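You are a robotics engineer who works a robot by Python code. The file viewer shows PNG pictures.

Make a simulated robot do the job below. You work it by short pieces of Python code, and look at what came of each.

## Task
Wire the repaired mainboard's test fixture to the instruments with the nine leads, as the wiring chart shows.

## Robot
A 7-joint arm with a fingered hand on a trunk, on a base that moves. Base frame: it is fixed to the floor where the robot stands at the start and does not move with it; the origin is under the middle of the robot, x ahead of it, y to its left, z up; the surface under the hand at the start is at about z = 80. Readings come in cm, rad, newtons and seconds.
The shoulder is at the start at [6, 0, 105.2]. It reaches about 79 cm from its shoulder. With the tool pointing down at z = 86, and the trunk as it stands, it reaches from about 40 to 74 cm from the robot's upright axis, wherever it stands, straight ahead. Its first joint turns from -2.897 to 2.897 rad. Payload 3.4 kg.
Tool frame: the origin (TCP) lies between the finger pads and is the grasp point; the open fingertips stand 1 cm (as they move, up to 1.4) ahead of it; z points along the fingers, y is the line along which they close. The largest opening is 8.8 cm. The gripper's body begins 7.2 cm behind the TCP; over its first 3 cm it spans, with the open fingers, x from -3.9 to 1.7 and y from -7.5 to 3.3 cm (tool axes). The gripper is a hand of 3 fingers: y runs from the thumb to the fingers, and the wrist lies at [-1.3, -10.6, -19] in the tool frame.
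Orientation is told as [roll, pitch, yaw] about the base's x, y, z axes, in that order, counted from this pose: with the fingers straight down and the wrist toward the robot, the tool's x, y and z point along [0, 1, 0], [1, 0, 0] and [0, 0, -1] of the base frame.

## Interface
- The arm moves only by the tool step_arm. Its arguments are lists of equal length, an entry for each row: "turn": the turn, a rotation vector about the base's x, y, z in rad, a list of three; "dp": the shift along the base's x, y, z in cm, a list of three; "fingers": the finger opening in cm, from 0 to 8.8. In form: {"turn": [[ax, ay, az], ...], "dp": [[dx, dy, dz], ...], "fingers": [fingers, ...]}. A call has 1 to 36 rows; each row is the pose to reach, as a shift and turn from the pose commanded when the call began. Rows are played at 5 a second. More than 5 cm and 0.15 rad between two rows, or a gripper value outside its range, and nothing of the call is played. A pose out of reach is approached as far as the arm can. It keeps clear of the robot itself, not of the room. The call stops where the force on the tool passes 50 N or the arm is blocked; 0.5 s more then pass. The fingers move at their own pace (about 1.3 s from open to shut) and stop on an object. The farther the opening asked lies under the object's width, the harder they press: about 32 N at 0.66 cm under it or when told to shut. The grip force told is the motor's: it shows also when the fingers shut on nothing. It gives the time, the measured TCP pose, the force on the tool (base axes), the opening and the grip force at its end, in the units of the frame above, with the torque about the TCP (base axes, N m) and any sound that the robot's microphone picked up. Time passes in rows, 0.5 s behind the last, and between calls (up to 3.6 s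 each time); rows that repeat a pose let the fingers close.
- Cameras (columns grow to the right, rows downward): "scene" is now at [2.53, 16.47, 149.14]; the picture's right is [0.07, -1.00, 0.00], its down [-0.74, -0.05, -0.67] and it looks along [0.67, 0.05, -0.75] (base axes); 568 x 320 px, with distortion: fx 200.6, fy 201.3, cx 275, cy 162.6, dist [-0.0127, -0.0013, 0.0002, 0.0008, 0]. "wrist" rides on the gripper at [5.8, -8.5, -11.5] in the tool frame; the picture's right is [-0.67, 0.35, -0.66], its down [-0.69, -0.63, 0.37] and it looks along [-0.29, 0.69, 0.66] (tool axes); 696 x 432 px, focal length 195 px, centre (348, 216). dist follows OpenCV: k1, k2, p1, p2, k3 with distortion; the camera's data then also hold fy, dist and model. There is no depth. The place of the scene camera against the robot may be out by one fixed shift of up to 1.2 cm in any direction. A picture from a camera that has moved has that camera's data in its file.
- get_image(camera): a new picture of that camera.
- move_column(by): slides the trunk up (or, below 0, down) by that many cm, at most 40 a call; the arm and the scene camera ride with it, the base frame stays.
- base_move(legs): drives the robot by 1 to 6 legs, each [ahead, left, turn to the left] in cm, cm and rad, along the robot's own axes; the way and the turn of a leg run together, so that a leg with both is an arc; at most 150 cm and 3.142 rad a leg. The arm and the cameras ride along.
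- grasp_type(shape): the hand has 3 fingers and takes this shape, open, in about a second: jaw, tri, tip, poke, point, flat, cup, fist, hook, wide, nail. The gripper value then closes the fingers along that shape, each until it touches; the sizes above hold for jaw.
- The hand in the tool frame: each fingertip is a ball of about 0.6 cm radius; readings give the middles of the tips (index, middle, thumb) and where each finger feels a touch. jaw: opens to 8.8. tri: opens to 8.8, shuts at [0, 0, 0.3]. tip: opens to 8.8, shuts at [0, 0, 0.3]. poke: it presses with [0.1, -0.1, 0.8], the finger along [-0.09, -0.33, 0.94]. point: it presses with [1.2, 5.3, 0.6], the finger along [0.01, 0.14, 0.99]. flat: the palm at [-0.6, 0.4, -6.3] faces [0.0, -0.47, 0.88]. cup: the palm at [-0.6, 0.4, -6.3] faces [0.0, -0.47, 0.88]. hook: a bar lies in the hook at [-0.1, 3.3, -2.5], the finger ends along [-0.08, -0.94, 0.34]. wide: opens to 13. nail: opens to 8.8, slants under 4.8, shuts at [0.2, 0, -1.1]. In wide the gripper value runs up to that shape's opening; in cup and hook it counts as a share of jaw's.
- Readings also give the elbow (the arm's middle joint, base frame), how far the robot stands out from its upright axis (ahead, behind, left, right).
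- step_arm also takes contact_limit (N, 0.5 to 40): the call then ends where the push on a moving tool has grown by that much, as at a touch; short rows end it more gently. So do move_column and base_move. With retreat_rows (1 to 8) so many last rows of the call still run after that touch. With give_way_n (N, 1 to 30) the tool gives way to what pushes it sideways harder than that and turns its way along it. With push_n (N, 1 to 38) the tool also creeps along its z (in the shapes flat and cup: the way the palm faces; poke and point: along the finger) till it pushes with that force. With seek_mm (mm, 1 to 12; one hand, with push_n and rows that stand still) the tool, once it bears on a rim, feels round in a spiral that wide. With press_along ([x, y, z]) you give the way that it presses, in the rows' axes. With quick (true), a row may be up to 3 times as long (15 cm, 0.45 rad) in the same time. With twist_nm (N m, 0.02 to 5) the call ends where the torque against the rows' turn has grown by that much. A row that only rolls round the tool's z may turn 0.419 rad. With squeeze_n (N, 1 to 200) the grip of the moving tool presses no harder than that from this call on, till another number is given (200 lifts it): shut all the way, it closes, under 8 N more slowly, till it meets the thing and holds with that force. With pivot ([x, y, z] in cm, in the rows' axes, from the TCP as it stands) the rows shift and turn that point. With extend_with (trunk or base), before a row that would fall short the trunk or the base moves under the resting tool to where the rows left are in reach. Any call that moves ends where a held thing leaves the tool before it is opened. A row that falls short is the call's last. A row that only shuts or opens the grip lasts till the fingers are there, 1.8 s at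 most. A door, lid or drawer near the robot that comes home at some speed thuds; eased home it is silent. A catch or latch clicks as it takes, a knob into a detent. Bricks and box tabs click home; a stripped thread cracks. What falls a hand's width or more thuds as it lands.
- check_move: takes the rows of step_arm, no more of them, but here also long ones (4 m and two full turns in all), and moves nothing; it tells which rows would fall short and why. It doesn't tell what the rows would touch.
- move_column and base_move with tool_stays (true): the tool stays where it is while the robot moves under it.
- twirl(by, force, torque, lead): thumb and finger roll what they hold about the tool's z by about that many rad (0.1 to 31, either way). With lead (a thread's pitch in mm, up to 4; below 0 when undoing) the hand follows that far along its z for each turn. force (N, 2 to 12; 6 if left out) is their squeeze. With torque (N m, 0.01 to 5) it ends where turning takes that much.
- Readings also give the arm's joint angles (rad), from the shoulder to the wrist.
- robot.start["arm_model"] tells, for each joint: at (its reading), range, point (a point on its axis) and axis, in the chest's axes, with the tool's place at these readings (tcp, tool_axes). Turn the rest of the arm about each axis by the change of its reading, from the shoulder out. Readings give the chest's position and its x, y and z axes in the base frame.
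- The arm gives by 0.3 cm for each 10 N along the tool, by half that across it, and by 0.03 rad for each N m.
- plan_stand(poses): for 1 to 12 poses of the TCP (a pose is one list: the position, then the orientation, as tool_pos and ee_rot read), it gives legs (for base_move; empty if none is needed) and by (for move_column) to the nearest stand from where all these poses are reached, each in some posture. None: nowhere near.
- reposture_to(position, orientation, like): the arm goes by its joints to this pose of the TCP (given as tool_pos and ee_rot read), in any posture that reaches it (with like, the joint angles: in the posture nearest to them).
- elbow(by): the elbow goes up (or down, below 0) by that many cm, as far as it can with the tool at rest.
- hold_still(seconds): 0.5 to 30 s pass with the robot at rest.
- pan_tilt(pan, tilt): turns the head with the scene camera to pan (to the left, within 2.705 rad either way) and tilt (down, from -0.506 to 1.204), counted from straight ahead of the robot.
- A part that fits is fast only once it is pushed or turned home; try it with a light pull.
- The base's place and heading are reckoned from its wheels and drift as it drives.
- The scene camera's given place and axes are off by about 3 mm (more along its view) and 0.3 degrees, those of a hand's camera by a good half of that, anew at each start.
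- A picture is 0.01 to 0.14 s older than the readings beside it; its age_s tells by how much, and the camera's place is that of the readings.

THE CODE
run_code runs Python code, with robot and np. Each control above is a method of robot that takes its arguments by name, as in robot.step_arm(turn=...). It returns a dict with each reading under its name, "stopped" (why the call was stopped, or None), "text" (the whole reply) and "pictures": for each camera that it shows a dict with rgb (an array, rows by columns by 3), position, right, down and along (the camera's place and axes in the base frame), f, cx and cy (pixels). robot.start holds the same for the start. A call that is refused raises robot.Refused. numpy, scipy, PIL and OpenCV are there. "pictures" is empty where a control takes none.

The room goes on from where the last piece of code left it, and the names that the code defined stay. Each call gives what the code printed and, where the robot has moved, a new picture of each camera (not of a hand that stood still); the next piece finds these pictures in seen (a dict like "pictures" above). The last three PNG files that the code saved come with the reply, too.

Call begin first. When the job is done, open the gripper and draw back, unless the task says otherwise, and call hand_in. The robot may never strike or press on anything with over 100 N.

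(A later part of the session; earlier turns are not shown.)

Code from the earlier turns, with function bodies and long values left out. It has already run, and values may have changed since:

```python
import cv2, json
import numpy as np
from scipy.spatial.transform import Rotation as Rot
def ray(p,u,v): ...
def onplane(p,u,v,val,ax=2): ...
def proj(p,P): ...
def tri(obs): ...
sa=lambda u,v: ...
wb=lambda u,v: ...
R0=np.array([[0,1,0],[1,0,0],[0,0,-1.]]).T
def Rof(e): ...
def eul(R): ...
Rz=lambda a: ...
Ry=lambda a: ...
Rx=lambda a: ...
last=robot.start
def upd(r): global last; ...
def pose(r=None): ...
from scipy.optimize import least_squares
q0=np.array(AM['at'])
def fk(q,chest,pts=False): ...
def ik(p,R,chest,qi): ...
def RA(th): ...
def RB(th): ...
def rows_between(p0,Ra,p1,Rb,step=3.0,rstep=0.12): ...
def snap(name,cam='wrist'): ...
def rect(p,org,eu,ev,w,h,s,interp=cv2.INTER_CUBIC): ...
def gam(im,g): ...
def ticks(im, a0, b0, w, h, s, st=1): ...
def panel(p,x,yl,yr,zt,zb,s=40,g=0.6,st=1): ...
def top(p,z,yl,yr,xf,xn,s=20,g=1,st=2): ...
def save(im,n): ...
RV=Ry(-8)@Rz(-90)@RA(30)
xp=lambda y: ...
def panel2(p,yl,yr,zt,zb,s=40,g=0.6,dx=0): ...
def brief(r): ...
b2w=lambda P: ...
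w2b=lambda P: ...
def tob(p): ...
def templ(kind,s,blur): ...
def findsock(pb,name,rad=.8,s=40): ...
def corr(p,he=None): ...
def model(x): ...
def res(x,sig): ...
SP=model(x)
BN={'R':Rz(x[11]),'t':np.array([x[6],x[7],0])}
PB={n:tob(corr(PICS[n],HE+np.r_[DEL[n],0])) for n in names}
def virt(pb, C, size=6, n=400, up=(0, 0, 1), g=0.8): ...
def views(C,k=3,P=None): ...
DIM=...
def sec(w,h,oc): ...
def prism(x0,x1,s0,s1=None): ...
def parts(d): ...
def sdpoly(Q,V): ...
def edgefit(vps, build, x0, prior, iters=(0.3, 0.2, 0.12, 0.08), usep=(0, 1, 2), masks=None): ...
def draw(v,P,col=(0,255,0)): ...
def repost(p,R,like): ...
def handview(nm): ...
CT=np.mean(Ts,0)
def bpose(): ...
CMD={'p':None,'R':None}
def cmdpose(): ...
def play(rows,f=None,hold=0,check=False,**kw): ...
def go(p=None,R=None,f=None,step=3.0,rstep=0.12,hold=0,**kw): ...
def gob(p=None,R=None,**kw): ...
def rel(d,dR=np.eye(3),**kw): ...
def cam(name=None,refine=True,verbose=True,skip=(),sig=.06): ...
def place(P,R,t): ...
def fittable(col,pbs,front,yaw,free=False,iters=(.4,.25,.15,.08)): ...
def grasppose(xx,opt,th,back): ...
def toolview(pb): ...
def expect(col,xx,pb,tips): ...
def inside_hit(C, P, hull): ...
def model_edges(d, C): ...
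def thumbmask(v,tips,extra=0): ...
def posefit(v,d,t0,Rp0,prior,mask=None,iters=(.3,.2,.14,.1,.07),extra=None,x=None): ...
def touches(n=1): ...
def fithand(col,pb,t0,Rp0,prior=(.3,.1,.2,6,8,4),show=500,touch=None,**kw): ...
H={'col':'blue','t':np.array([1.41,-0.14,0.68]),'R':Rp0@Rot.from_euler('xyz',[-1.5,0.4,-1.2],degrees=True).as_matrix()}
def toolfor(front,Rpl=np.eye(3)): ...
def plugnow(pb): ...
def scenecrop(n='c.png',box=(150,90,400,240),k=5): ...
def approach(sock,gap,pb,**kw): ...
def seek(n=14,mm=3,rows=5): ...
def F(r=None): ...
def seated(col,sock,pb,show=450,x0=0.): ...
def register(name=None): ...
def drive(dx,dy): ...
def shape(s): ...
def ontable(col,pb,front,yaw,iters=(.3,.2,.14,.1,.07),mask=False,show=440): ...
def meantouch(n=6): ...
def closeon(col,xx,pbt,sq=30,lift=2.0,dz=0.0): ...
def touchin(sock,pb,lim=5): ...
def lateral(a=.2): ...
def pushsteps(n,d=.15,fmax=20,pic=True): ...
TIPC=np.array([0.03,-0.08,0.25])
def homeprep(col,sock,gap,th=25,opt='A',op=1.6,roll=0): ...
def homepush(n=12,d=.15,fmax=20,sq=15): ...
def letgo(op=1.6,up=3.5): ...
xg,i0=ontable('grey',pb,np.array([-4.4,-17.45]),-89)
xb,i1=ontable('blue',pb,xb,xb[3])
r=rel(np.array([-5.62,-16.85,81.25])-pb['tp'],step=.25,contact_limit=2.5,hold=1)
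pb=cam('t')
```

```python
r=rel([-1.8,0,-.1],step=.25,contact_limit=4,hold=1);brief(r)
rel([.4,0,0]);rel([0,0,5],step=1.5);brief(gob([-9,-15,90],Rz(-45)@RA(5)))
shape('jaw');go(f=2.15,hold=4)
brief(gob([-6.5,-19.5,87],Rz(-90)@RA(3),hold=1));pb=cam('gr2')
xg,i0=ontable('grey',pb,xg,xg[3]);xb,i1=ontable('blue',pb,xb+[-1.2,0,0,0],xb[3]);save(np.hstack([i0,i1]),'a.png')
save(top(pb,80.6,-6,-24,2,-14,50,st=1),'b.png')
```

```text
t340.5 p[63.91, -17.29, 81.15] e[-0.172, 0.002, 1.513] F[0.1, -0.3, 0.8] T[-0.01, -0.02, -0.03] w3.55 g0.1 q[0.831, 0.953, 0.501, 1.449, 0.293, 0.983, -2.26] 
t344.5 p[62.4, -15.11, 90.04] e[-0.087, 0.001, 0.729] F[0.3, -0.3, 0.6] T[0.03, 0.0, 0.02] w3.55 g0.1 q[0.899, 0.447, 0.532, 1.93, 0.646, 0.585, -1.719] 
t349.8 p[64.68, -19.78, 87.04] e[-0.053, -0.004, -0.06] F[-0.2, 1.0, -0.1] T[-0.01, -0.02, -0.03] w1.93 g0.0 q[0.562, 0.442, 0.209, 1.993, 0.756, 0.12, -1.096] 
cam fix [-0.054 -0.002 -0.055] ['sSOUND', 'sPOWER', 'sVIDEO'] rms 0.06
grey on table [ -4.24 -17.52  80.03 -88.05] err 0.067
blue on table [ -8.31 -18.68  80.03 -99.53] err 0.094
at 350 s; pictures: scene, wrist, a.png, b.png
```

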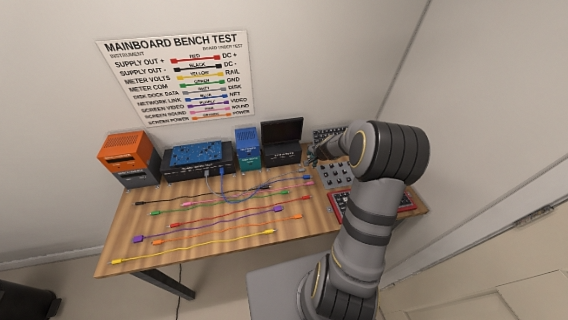

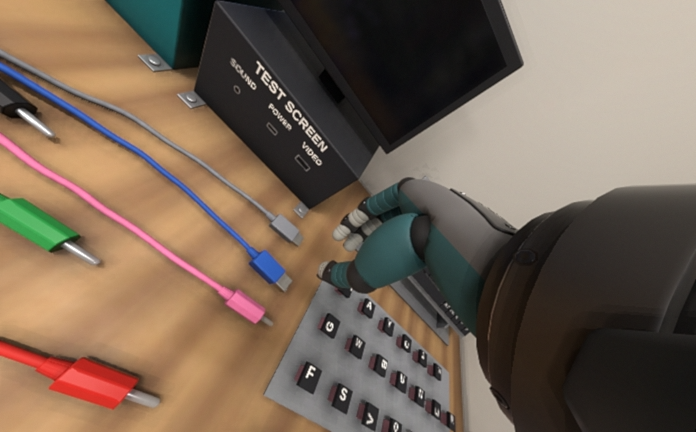

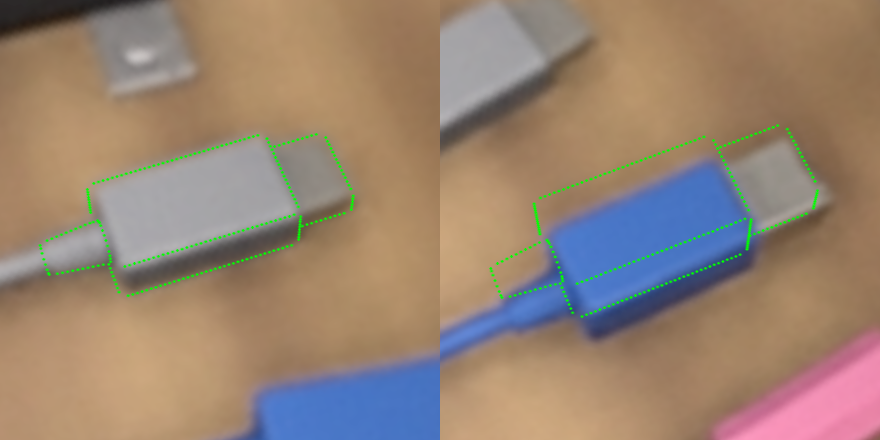

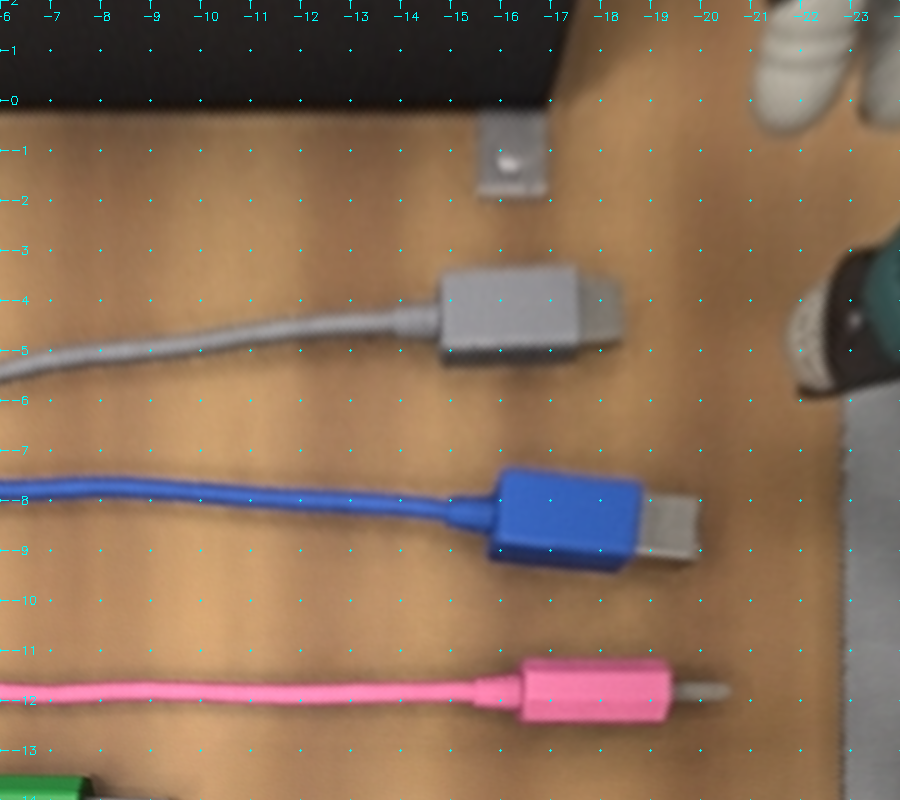

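```python
DIM['grey'].update(w=1.45,h=.83)
gp,gR=grasppose(xg,'A',4,1.9);print(gp)
brief(gob([-5.2,gp[1],84.5],Ry(-9)@gR,f=2.15,hold=1));pb=cam('t');print(pb['tp'])
r=rel(np.array([-4.55,gp[1],82.6])-pb['tp'],step=.3,contact_limit=3,hold=1);brief(r)
if not r['stopped']:r=rel([0,0,-1.2],step=.15,contact_limit=2.5);brief(r)
if not r['stopped']:r=rel([-.55,0,-.1],Ry(7),step=.15,contact_limit=3);brief(r)
if not r['stopped']:r=rel([0,0,-.5],step=.1,contact_limit=2.5,hold=1);brief(r)
pb=cam('t2');print(pb['tp'])
xg2,im=ontable('grey',pb,xg+[-.5,0,0,0],xg[3],mask=True);save(im,'a.png')
```

```text
[ -4.302 -15.624   0.   ]
t350.7 p[66.14, -16.17, 84.68] e[-0.073, -0.154, -0.026] F[0.0, -0.1, 0.2] T[0.03, -0.02, 0.02] w1.93 g0.0 q[1.058, 0.696, 0.852, 2.096, 0.654, -0.309, -1.257] 
cam fix [-0.115 -0.003  0.012] ['sSOUND', 'sPOWER', 'sVIDEO'] rms 0.08
[ -5.303 -15.619  84.674]
t352.7 p[66.77, -15.99, 82.41] e[-0.073, -0.154, -0.026] F[0.0, 0.8, 0.0] T[-0.02, -0.01, -0.03] w1.93 g0.0 q[1.028, 0.794, 0.827, 2.054, 0.597, -0.354, -1.253] 
t354.9 p[66.87, -15.99, 81.36] e[-0.071, -0.153, -0.025] F[-0.2, -0.6, 0.6] T[0.02, 0.06, 0.0] w1.93 g0.0 q[1.028, 0.84, 0.824, 2.047, 0.56, -0.38, -1.246] 
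    touch : [None, None, [0.3, -2.0, 0.93]]
t356.3 p[66.24, -15.95, 81.16] e[-0.07, -0.034, -0.024] F[0.6, -0.1, 0.8] T[-0.01, -0.05, 0.04] w2.22 g0.0 q[0.805, 0.707, 0.597, 1.99, 0.848, -0.202, -1.358] 
STOPPED: stopped in row 4: the force on the tool changed by as much as was asked; the commanded pose now lies on the row's line, as far along as the tool got []
t357.6 p[66.27, -15.92, 81.12] e[-0.07, -0.032, -0.024] F[-0.3, -0.4, 2.1] T[0.0, 0.03, -0.01] w1.92 g0.2 q[0.799, 0.709, 0.593, 1.988, 0.85, -0.202, -1.356] STOP: stopped in row 4: the force on the tool changed by as much as was asked; the commanded pose now lies on the row's line, as far along as the tool got
    touch : [None, None, [0.27, -1.99, 0.98]]
    stopped in row 4 : the force on the tool changed by as much as was asked; the commanded pose now lies on the row's line, as far along as the tool got
cam fix [-0.024  0.075  0.018] ['sSOUND', 'sPOWER', 'sVIDEO'] rms 0.02
[ -5.164 -15.508  81.123]
grey on table [ -4.84 -17.7   80.03 -87.21] err 0.068
at 358 s; pictures: scene, wrist, a.png
```

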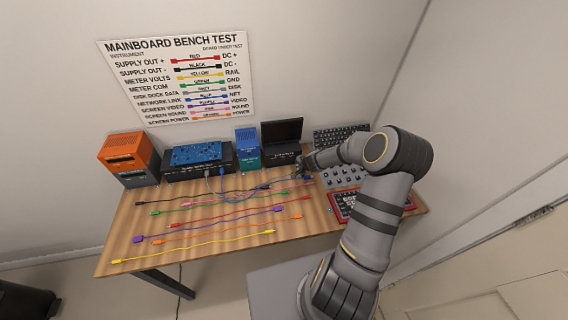

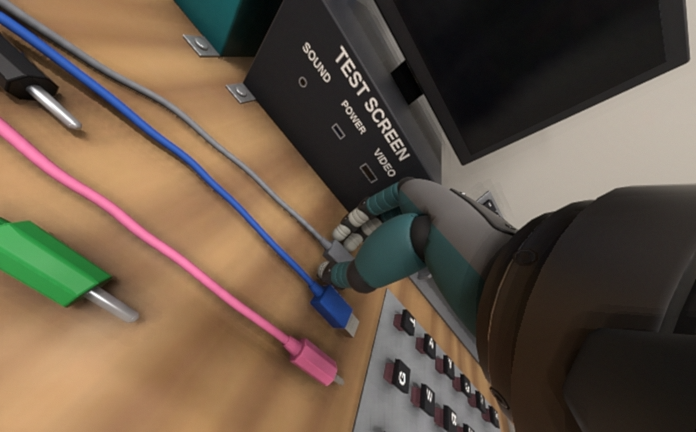

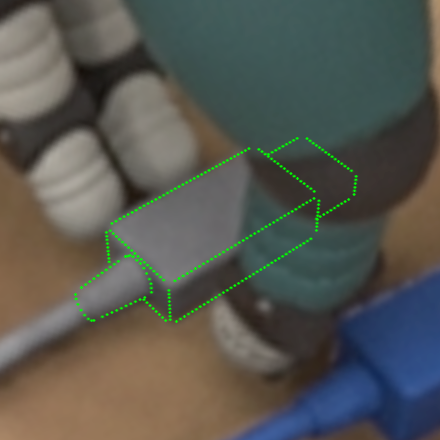

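```python
rel([0,0,.2]);rel([0.15,-.33,0],Ry(2),step=.2)
r=rel([0,0,-.5],step=.08,contact_limit=2.5,hold=1);brief(r)
pb=cam('t2');print(pb['tp']);xg2,im0=ontable('grey',pb,xg2,xg2[3],mask=True,show=500)
t,Rp,im=closeon('grey',xg2,pb,dz=-.04,sq=25);save(np.hstack([im0,im]),'a.png')
```

```text
STOPPED: stopped in row 7: the force on the tool changed by as much as was asked; the commanded pose now lies on the row's line, as far along as the tool got []
t361.0 p[66.47, -16.39, 81.0] e[-0.066, -0.001, -0.026] F[0.4, 0.1, 1.3] T[0.0, -0.07, 0.0] w2.01 g0.0 q[0.675, 0.675, 0.452, 1.95, 0.962, -0.115, -1.401] STOP: stopped in row 7: the force on the tool changed by as much as was asked; the commanded pose now lies on the row's line, as far along as the tool got
    touch : [[0.8, 1.8, 1.05], None, None]
    stopped in row 7 : the force on the tool changed by as much as was asked; the commanded pose now lies on the row's line, as far along as the tool got
cam fix [ 0.036 -0.054 -0.027] ['sSOUND', 'sPOWER', 'sVIDEO'] rms 0.03
[ -4.985 -15.917  81.082]
grey on table [ -4.82 -17.71  80.03 -85.9 ] err 0.063
t362.7 p[66.44, -16.36, 80.95] e[-0.067, 0.0, -0.024] F[0.0, -0.4, 0.4] T[0.01, 0.03, -0.02] w1.0 g24.6 q[0.675, 0.675, 0.452, 1.95, 0.96, -0.117, -1.401] 
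    mean force : [0.23, -0.51, 0.17]
    touch : [[0.39, 0.79, 0.3], [-0.77, 0.88, 0.33], [0.0, -0.8, 0.19]]
t364.0 p[66.45, -16.45, 82.97] e[-0.067, 0.0, -0.024] F[-0.8, 0.2, -0.1] T[0.01, 0.06, -0.01] w1.0 g25.1 q[0.557, 0.59, 0.319, 1.957, 1.038, -0.031, -1.403] 
    touch : [[0.36, 0.8, 0.3], [-0.79, 0.84, 0.25], [0.04, -0.87, 0.25]]
touch [[ 0.385  0.807  0.317]
 [-0.78   0.808  0.292]
 [-0.03  -0.803  0.168]]
expected front [-1.75  0.1   0.76]
in hand: shift [ 0.02 -0.   -0.07] roll,pitch,yaw [ 1.7  1.4 -0.5] front [-1.77  0.1   0.83] err 0.049
at 367 s; pictures: scene, wrist, a.png
```

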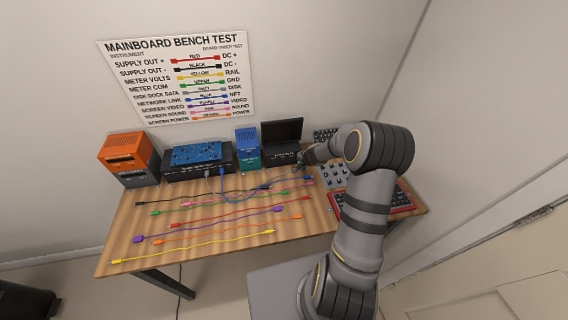

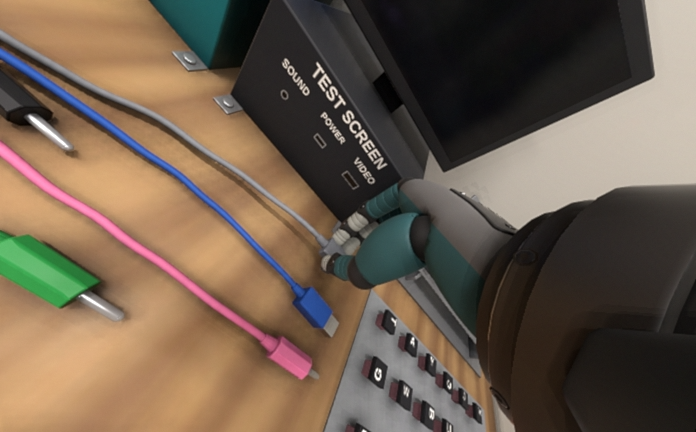

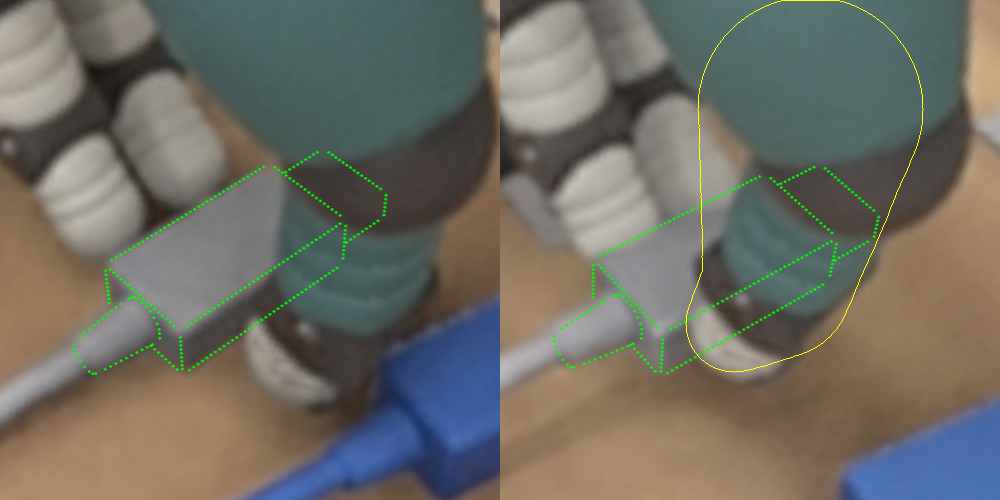

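```python
H['t']=np.array([-1.77,0.03,0.79]);H['R']=H['R0']@Rot.from_euler('xyz',[1,.7,-1.7],degrees=True).as_matrix()
def carry(way,step=1.5,rstep=.08):
    for w in way:
        r=gob(*toolfor(w[:3],Rz(w[3])),step=step,rstep=rstep);print(w,'F',F(r),'w',r['gripper_width'],'q',r['joint angles'])
        if r['stopped'] or any('reach' in k for k in r):return False
    return True
carry([(-7,-16,85.5,-70),(-9,-8,85.5,-30),(-9,1,85,-5),(-6,SP['DATA'][1],SP['DATA'][2],0)])
upd(robot.hold_still(seconds=1));print(last['touch']);pb=cam('e1');print(plugnow(pb),SP['DATA'])
_,_,im=fithand('grey',pb,H['t'],H['R'],prior=(.3,.015,.2,3,4,2));save(im,'a.png');scenecrop(box=(110,100,360,250))
```

```text
(-7, -16, 85.5, -70) F [ 0.7  0.3 -0.6] w 0.91 q [0.639, 0.449, 0.354, 2.037, 0.899, 0.204, -1.525]
(-9, -8, 85.5, -30) F [0.1 0.  0.4] w 0.91 q [0.716, 0.501, 0.508, 2.0, 0.702, 0.539, -1.894]
(-9, 1, 85, -5) F [ 0.  -0.4 -0.6] w 0.91 q [0.515, 0.611, 0.522, 1.855, 0.531, 0.703, -1.957]
(-6, np.float64(5.389147225285073), np.float64(84.55146776935666), 0) F [ 0.5  0.1 -0.7] w 0.83 q [0.356, 0.742, 0.487, 1.648, 0.442, 0.754, -1.861]
[[0.69, 0.9, 0.34], [-0.96, 0.81, 0.36], [-0.01, -0.7, 0.26]]
cam fix [-0.116  0.083 -0.042] ['DATA'] rms 0.03
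(array([-6.216,  5.66 , 84.443]), array([-0.262, -0.087,  0.126])) [ 0.     5.389 84.551]
in hand: shift [0.02 0.   0.04] roll,pitch,yaw [-2.  -0.3 -1.6] front [-1.79  0.03  0.75] err 0.071
at 375 s; pictures: scene, wrist, a.png, c.png
```

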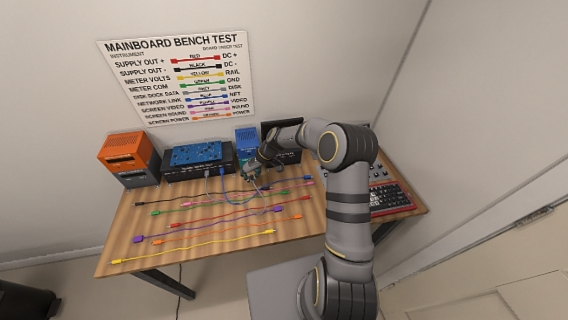

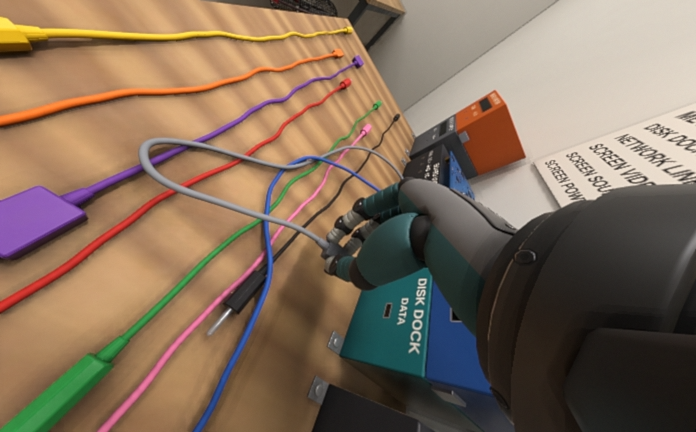

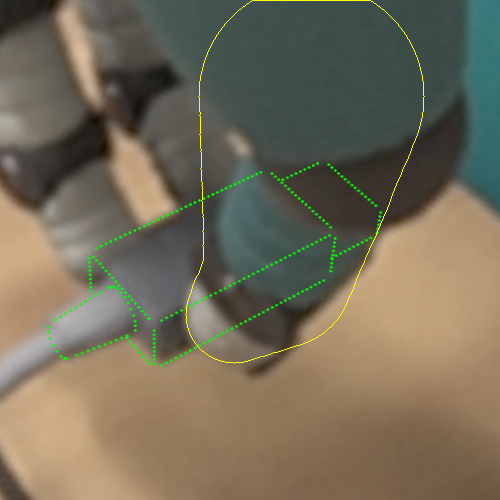

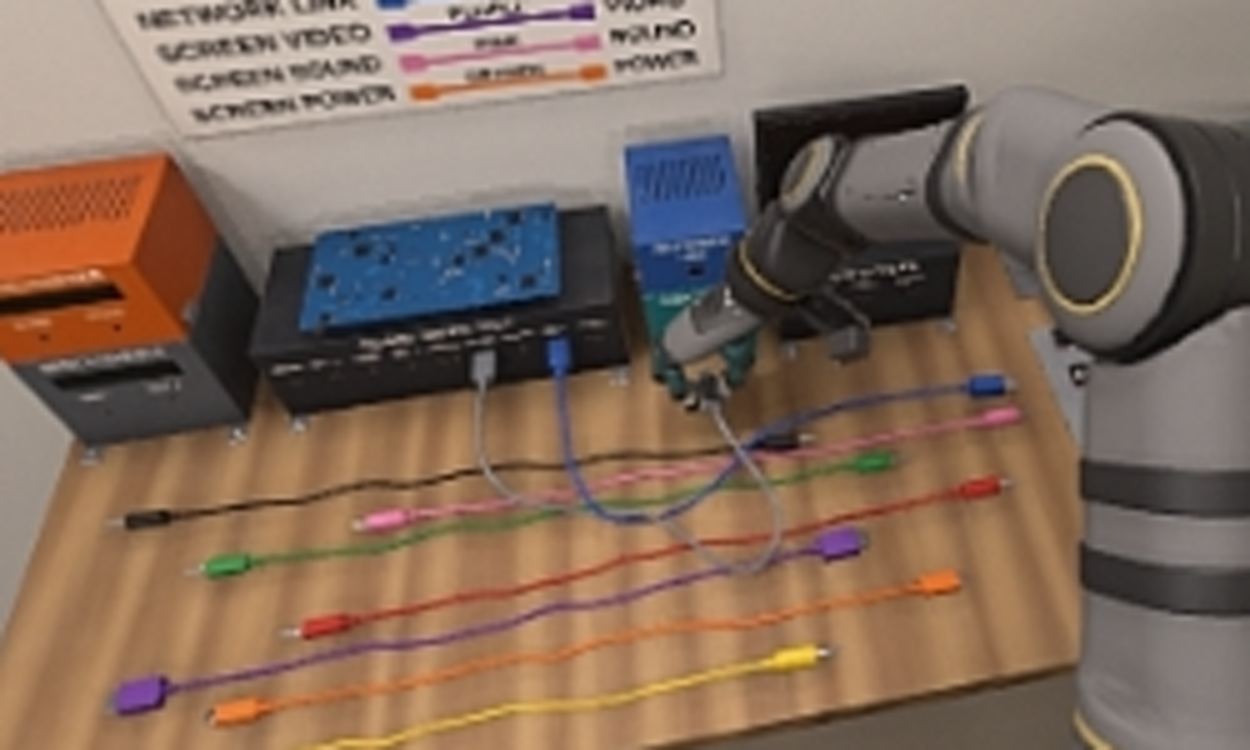

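```python
H['t']=np.array([-1.79,0.03,0.76]);H['R']=H['R']@Rot.from_euler('xyz',[-1,0,-1.5],degrees=True).as_matrix()
def square(pb):
    # turn the hand about the plug's front so that the plug is square to the panel
    Rp=pb['tR']@H['R'];dR=Rp.T;arm=pb['tR']@H['t'];rel(arm-dR@arm,dR,rstep=.04)
def touchin(sock,lim=4):
    pb=cam(verbose=False);square(pb);pb=cam()
    r=approach(sock,1.0,pb,step=1.2,contact_limit=6)
    if r['stopped']:brief(r);return
    p1=cam('a1');print('before',plugnow(p1));im=fithand(H['col'],p1,H['t'],H['R'],prior=(.3,.015,.2,3,4,2))[2]
    if H.get('opt','A')=='A':
        d=SP[sock]-plugnow(p1)[0];rel([0,d[1],d[2]])
    r=rel([1.0+DIM[H['col']]['nl'],0,0],step=.12,contact_limit=lim);brief(r)
    p2=cam('a2',verbose=False);print('at touch',plugnow(p2),'F',F())
    save(np.hstack([im,virt(p2,SP[sock]+[-1.5,0,0],7,500,g=.6)[0]]),'a.png')
touchin('DATA')
```

```text
cam fix [-0.242  0.1   -0.098] ['DATA'] rms 0.03
move [ 4.279 -0.206  0.018]
STOPPED: stopped in row 4: the held thing left the tool; the commanded pose is now the measured one []
t378.5 p[67.58, 4.85, 85.15] e[-0.085, -0.002, 1.527] F[-0.3, 0.8, 0.0] T[0.0, -0.03, -0.01] w0.01 g24.6 q[0.332, 0.84, 0.473, 1.477, 0.41, 0.836, -1.855] STOP: stopped in row 4: the held thing left the tool; the commanded pose is now the measured one
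    stopped in row 4 : the held thing left the tool; the commanded pose is now the measured one
at 379 s; pictures: scene, wrist
```

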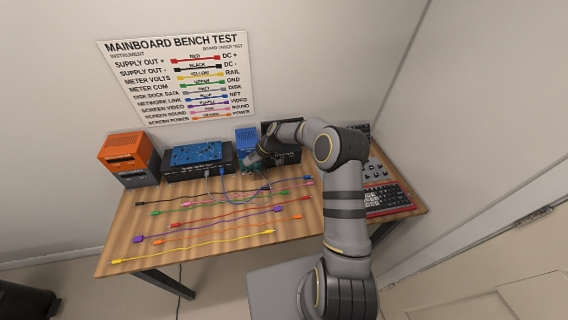

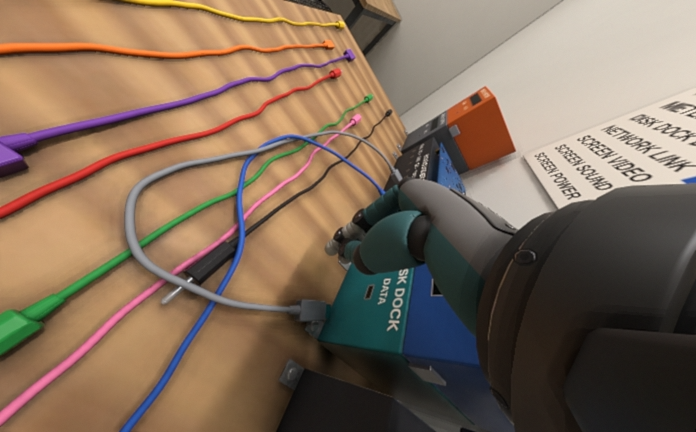

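```python
brief(rel([-4,0,3],f=2.3));pb1=cam('f1')
brief(gob([-6,-3,88],Rz(-90)@RA(10),hold=1));pb=cam('f2')
save(top(pb,80.5,16,-10,2,-22,42,st=1),'b.png');save(np.hstack([virt(p,[-2.5,2,80.5],8,600)[0] for p in(pb1,pb)]),'a.png')
```

```text
t379.6 p[63.38, 4.94, 88.17] e[-0.086, -0.002, 1.526] F[-1.3, 0.0, -0.8] T[-0.02, -0.01, -0.03] w2.12 g0.1 q[0.417, 0.649, 0.534, 1.707, 0.468, 0.803, -1.88] 
cam fix [-0.114  0.023 -0.036] ['DATA', 'LINK'] rms 0.1
t383.5 p[65.96, -3.42, 88.13] e[-0.175, -0.003, -0.061] F[0.2, -1.3, 0.2] T[0.01, -0.01, 0.01] w2.4 g0.1 q[-0.887, 0.539, -0.845, 2.037, 0.637, 0.14, -0.37] 
cam fix [-0.168 -0.03   0.009] ['POWER', 'DATA', 'LINK'] rms 0.05
at 384 s; pictures: scene, wrist, b.png, a.png
```

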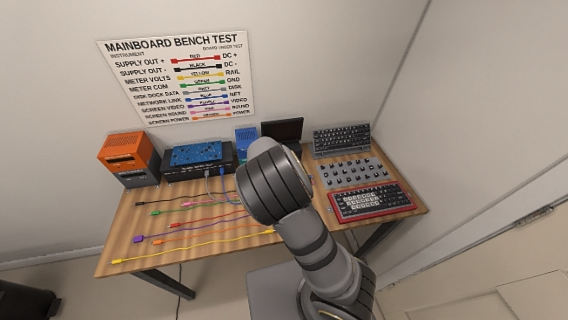

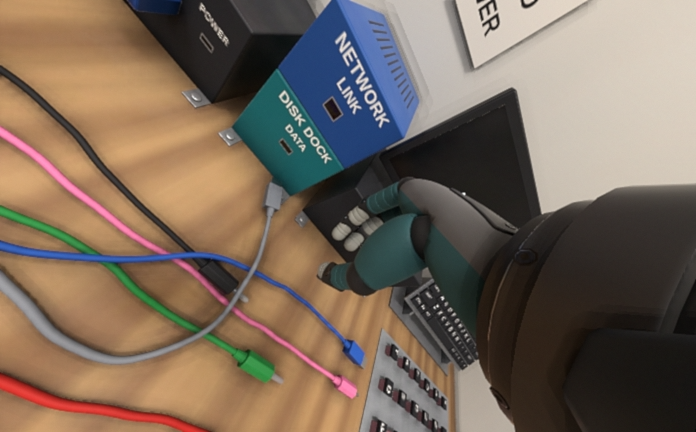

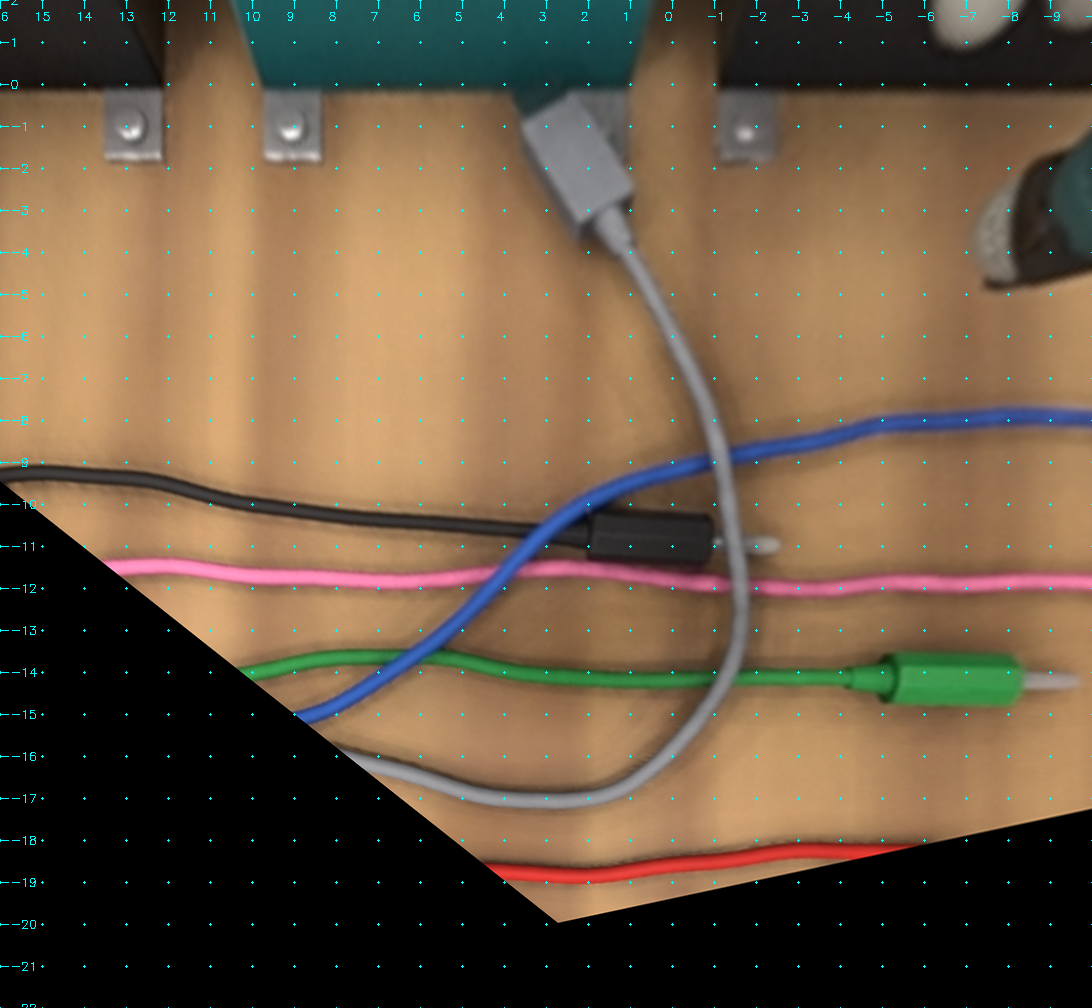

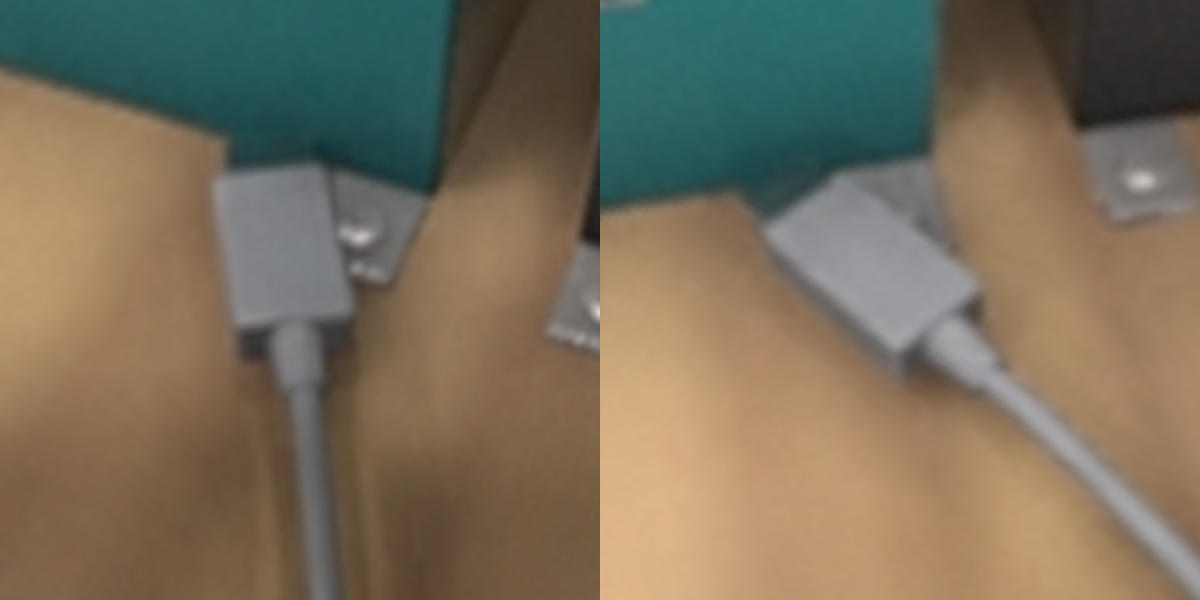

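```python
def fit3d(col,pbs,t0,R0_,prior=(1,1,.3,5,8,15),show=440):
    d=DIM[col];vs=[virt(p,t0-R0_@[1,0,0],6.5,show,g=.7)[1] for p in pbs];t,R=np.array(t0,float),R0_
    res_=[posefit(v,d,t,R,prior) for v in vs]
    for x,R,t,im,er in res_:print(t.round(2),Rot.from_matrix(R).as_euler('xyz',degrees=True).round(1),round(er,3))
    return np.hstack([r[3] for r in res_])
save(fit3d('grey',[PB['f1'],PB['f2']],np.array([-0.85,2.85,80.45]),Rz(30),prior=(1,1,.02,3,3,10)),'b.png')
R=Rz(30)@RA(25);tgt=np.array([-0.85,2.85,80.8])-Rz(30)@[2.0,0,0]-R@TIPC
brief(gob(tgt+[-3,-1,7],R));shape('tip');go(f=2.4,hold=5)
brief(gob(tgt+[-.3,0,2.2],R,step=1,contact_limit=4,hold=1));pb=cam('t')
r=rel(tgt+[0,0,1.0]-pb['tp'],step=.3,contact_limit=3);brief(r)
if not r['stopped']:r=rel([0,0,-1.2],step=.12,contact_limit=2.5,hold=1);brief(r)
pb=cam('t');print(pb['tp'],tgt);save(virt(pb,tgt,8,700)[0],'a.png')
```

```text
[-0.81  3.17 80.45] [ 3.   2.5 30.8] 0.057
[-0.8   2.92 80.45] [-6.8  2.2 28.7] 0.058
t387.7 p[66.46, 0.3, 87.97] e[-0.439, -0.001, 2.035] F[-0.1, 0.0, 0.4] T[-0.03, -0.01, -0.02] w2.4 g0.0 q[0.932, 1.208, 1.251, 1.545, -0.396, 0.995, -2.044] 
t394.4 p[69.16, 1.14, 83.16] e[-0.435, 0.002, 2.035] F[-0.7, 0.4, -1.3] T[0.0, 0.03, 0.0] w2.46 g0.0 q[0.798, 1.33, 1.171, 1.379, -0.433, 0.979, -2.096] 
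cam fix [-0.107 -0.023 -0.128] ['sSOUND'] rms 0.02
t395.9 p[69.77, 0.89, 82.22] e[-0.435, 0.002, 2.035] F[0.2, 0.0, 0.1] T[0.01, 0.03, 0.0] w2.46 g0.1 q[0.773, 1.36, 1.159, 1.332, -0.436, 0.99, -2.115] 
t398.5 p[69.71, 1.05, 81.0] e[-0.435, 0.002, 2.033] F[-0.9, -0.3, 0.4] T[-0.02, -0.02, 0.02] w2.46 g0.0 q[0.764, 1.382, 1.143, 1.319, -0.443, 0.976, -2.129] 
    touch : [[0.26, 1.93, 1.02], None, None]
cam fix [-0.275  0.072 -0.064] ['sSOUND'] rms 0.01
[-2.687  1.84  81.007] [-2.69   1.88  81.039]
at 398 s; pictures: scene, wrist, b.png, a.png
```

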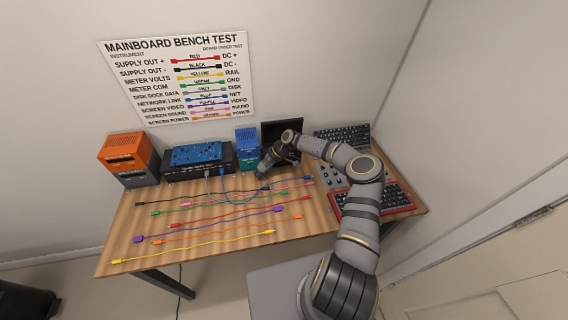

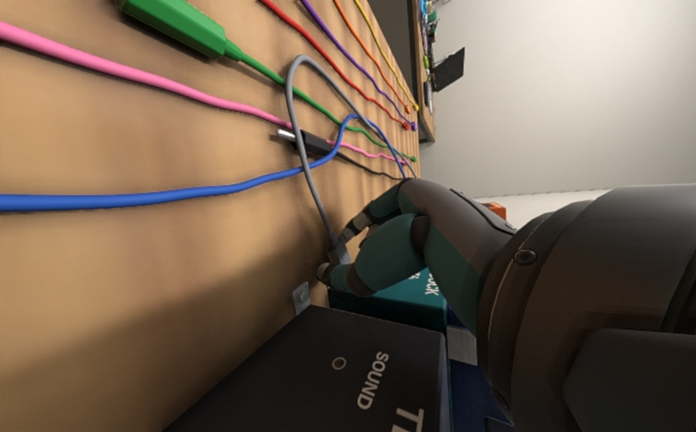

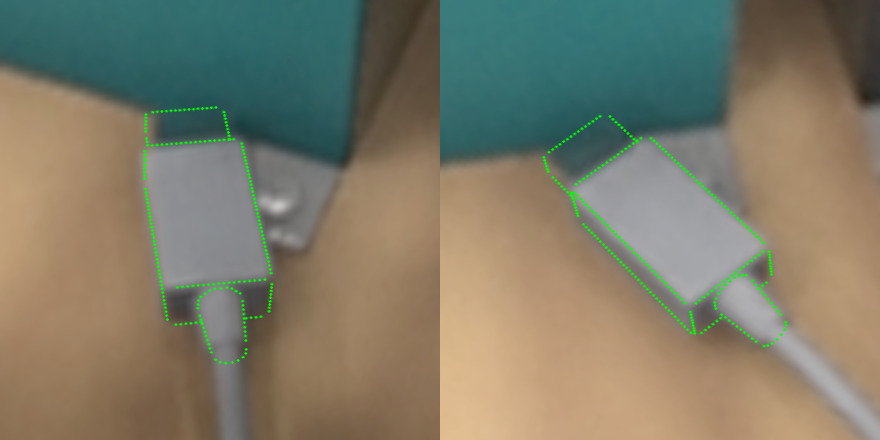

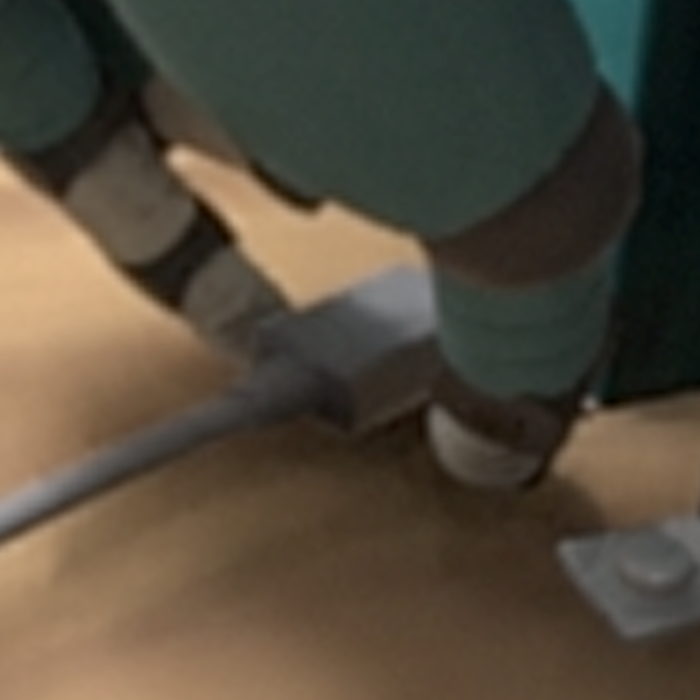

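```python
r=rel([0,0,.03],f=0,hold=8,squeeze_n=9);brief(r)
r=rel([-.6,0,.6],step=.3,hold=1);brief(r)
r=rel([-3.4,3.5,0],Rz(-5),step=.5,hold=1);brief(r);pb=cam('t');i0=virt(pb,pb['tp'],8,600)[0]
r=rel([0,0,-.7],step=.12,contact_limit=2.5,hold=1);brief(r)
r=go(f=1.7,hold=3);r=go(f=2.4,hold=3);pb=cam('t');i1=virt(pb,pb['tp'],8,600)[0]
brief(rel([-.5,0,4],step=1));save(np.hstack([i0,i1]),'a.png')
brief(gob([-7,0,89],Rz(-80)@RA(5),hold=1));pb=cam('f3')
save(top(pb,80.5,16,-10,2,-22,42,st=1),'b.png')
```

```text
t400.6 p[69.81, 1.01, 81.04] e[-0.435, 0.002, 2.035] F[0.3, 1.8, -0.6] T[0.01, 0.05, 0.04] w1.03 g9.0 q[0.764, 1.382, 1.145, 1.321, -0.443, 0.977, -2.129] 
    mean force : [-0.68, 0.74, -0.03]
    touch : [[-0.1, 0.74, 0.43], None, [0.03, -0.81, 0.19]]
t401.6 p[69.25, 1.05, 81.72] e[-0.438, 0.001, 2.033] F[0.4, -0.1, 0.0] T[0.01, -0.01, -0.02] w1.03 g9.2 q[0.789, 1.358, 1.15, 1.367, -0.44, 0.963, -2.117] 
    touch : [[-0.03, 0.74, 0.46], None, [0.09, -0.91, 0.24]]
t404.2 p[66.19, 4.83, 81.61] e[-0.435, 0.003, 1.954] F[0.0, 0.1, -0.5] T[0.03, 0.01, -0.02] w1.03 g9.0 q[0.831, 1.265, 1.134, 1.628, -0.44, 0.733, -1.967] 
    touch : [[0.08, 0.7, 0.42], None, [0.07, -0.91, 0.1]]
cam fix [-0.034  0.087  0.109] ['DATA'] rms 0.02
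t405.9 p[65.97, 4.79, 81.13] e[-0.435, 0.003, 1.954] F[-0.8, 0.0, 0.1] T[0.01, -0.01, 0.01] w1.03 g8.9 q[0.831, 1.278, 1.126, 1.628, -0.445, 0.726, -1.976] 
    touch : [[0.0, 0.72, 0.37], None, [0.18, -1.02, 0.17]]
cam fix [-0.268  0.126  0.058] ['DATA'] rms 0.03
t415.2 p[65.53, 4.82, 84.87] e[-0.435, 0.003, 1.955] F[0.4, 0.7, 1.1] T[0.01, 0.04, -0.01] w1.99 g0.0 q[0.871, 1.19, 1.187, 1.677, -0.41, 0.763, -1.932] 
t419.5 p[65.31, -0.51, 89.03] e[-0.086, 0.002, 0.113] F[0.3, -0.2, -0.4] T[0.0, 0.0, 0.02] w1.99 g0.0 q[-0.483, 0.351, -0.387, 2.072, 0.393, 0.108, -0.368] 
cam fix [-0.218 -0.013  0.097] ['SOUND', 'POWER', 'DATA', 'LINK'] rms 0.07
at 420 s; pictures: scene, wrist, a.png, b.png
```

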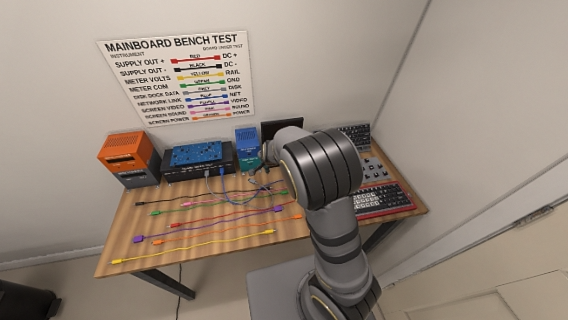

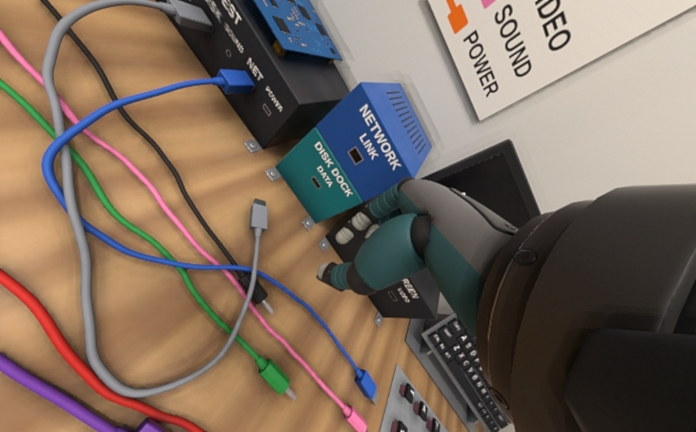

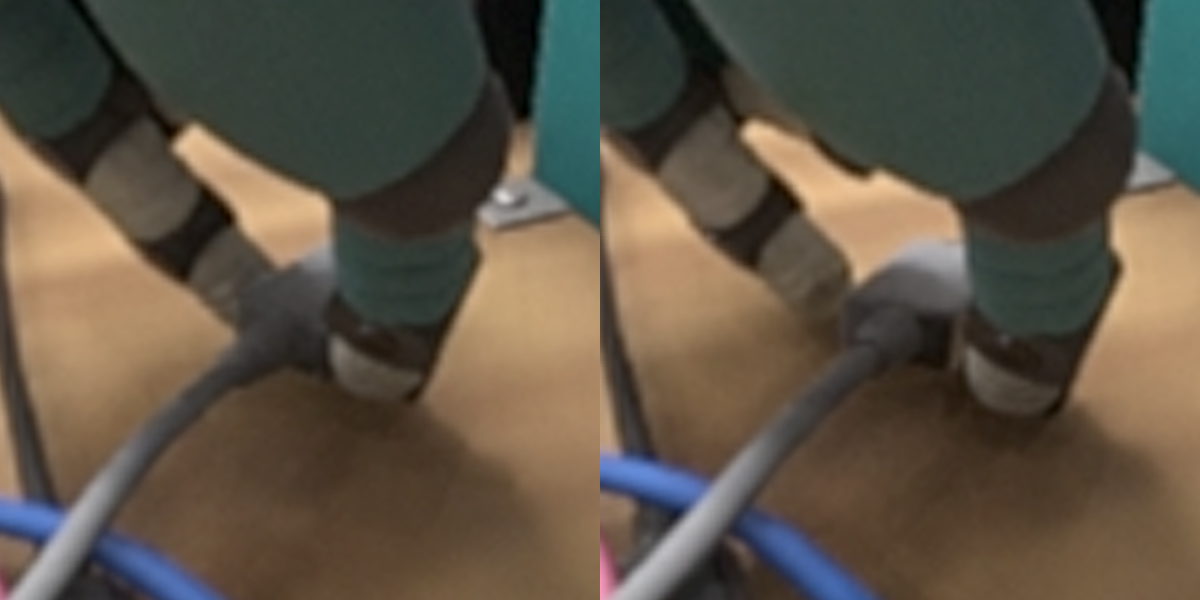

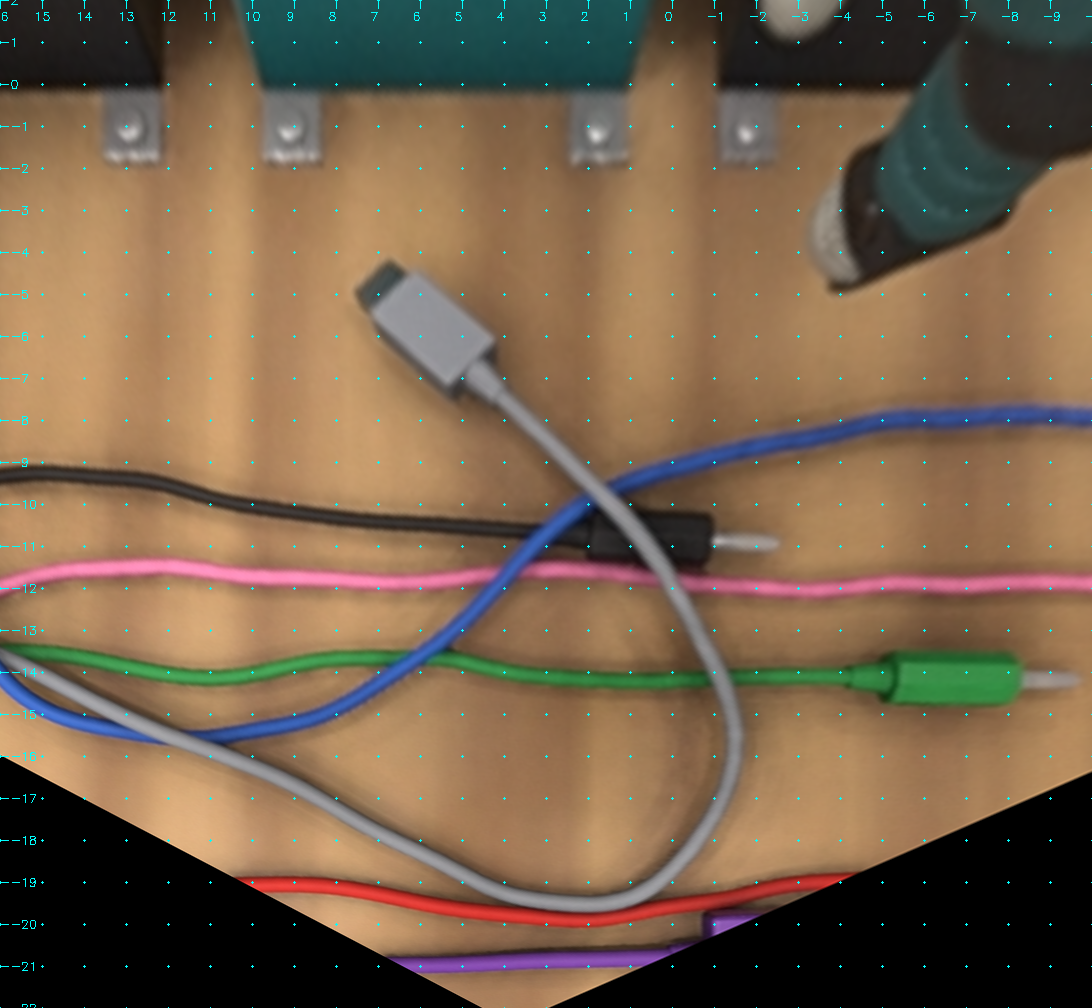

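```python
BN['t']=BN['t']-BN['R']@np.array([-.18,.04,0]);CMD['p']=None
def matchedges(v,lab,d,R,t,rad,mask=None):
    n=lab.shape[0];P,T,w=model_edges(d,R.T@(v['position']-t));uv=proj(v,P@R.T+t);tg=proj(v,(P+.01*T)@R.T+t)-uv;tg/=np.linalg.norm(tg,axis=1)[:,None];nr=np.c_[tg[:,1],-tg[:,0]]
    if mask is not None:
        ok=mask[np.clip(uv[:,1].astype(int),0,n-1),np.clip(uv[:,0].astype(int),0,n-1)]==0;P,w,uv,nr,tg=P[ok],w[ok],uv[ok],nr[ok],tg[ok]
    sc=v['f']/np.linalg.norm(t-v['position']);hw=int(.05*sc*2);ts=np.arange(-int(rad*sc*2)-hw,int(rad*sc*2)+hw+1)*.5;c=0
    for o in(-.06,0,.06):
        G=(uv[:,None]+o*sc*tg[:,None]+ts[None,:,None]*nr[:,None]).astype(np.float32);c=c+cv2.remap(lab,G[...,0],G[...,1],cv2.INTER_LINEAR,borderMode=cv2.BORDER_REPLICATE)/3
    g=np.linalg.norm(c[:,2*hw:]-c[:,:-2*hw],axis=2);tt=ts[hw:-hw];k=(g*np.exp(-.5*(tt/(rad*sc))**2)).argmax(1);gm=g[np.arange(len(k)),k]
    ok=(gm>3)&(k>0)&(k<len(tt)-1);return P[ok],(uv+tt[k][:,None]*nr)[ok],nr[ok],(w*np.minimum(gm/12,1))[ok],sc
def handmask(v,pb):
    tv=dict(v);tv['position']=CT
    for k in('right','down','along'):tv[k]=pb['tR'].T@v[k]
    return thumbmask(tv,pb['tips'],.1)
def fit3d(col,pbs,t0,R0_,prior=(1,1,.4,6,10,15),show=440,iters=(.45,.35,.25,.18,.12,.08)):
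    d=DIM[col];t0=np.array(t0,float);vs=[virt(p,t0-R0_@[1,0,0],6.5,show,g=.7)[1] for p in pbs];ms=[handmask(v,p) for v,p in zip(vs,pbs)];prior=np.array(prior,float)
    labs=[cv2.GaussianBlur(cv2.cvtColor(v['rgb'],cv2.COLOR_RGB2LAB).astype(np.float32),(0,0),1.2)*np.array([.7,1.4,1.4],np.float32) for v in vs]
    pr=lambda x:(R0_@Rot.from_rotvec(np.radians(x[3:6])).as_matrix(),t0+x[:3]);x=np.zeros(6)
    for rad in iters:
        M=[matchedges(v,l,d,*pr(x),rad,m) for v,l,m in zip(vs,labs,ms)]
        def f(x):
            R,t=pr(x);o=[]
            for v,(P,Q,nr,w,sc) in zip(vs,M):
                e=((proj(v,P@R.T+t)-Q)*nr).sum(1)/sc/.035;o.append(np.sign(e)*np.sqrt(np.log1p(e*e))*w*.7)
            return np.r_[np.concatenate(o),x/prior]
        s=least_squares(f,x,x_scale=prior,max_nfev=20);x=s.x
    R,t=pr(x);ims=[]
    for v in vs:
        P,_,_=model_edges(d,R.T@(v['position']-t));im=v['rgb'].copy()
        for u in proj(v,P@R.T+t):cv2.circle(im,tuple((u*16).round().astype(int).tolist()),12,(0,255,0),-1,cv2.LINE_AA,4)
        ims.append(im)
    print(col,'front',t.round(2),'rpy',Rot.from_matrix(R).as_euler('xyz',degrees=True).round(1),'err',round(float(np.mean(s.fun**2)),3));return t,R,np.hstack(ims)
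brief(gob([-8,3,87],Rz(60)@RB(15),hold=1));pb=cam('f4')
gt,gRp,im=fit3d('grey',[PB['f3'],PB['f4']],[-4.95,6.5,80.45],Rz(47)@Ry(8),show=600);save(im,'a.png')
```

```text
t421.5 p[64.41, 2.71, 87.14] e[0.26, -0.003, -0.581] F[-0.1, -0.4, -0.1] T[0.01, 0.01, 0.0] w1.99 g0.0 q[-1.119, 0.571, -0.925, 2.143, 0.799, 0.061, 0.286] 
cam fix [ 0.024 -0.107  0.085] ['SOUND', 'POWER', 'DATA', 'LINK'] rms 0.07
grey front [-5.14  6.54 80.37] rpy [-4.9 13.2 42.6] err 0.064
at 421 s; pictures: scene, wrist, a.png
```

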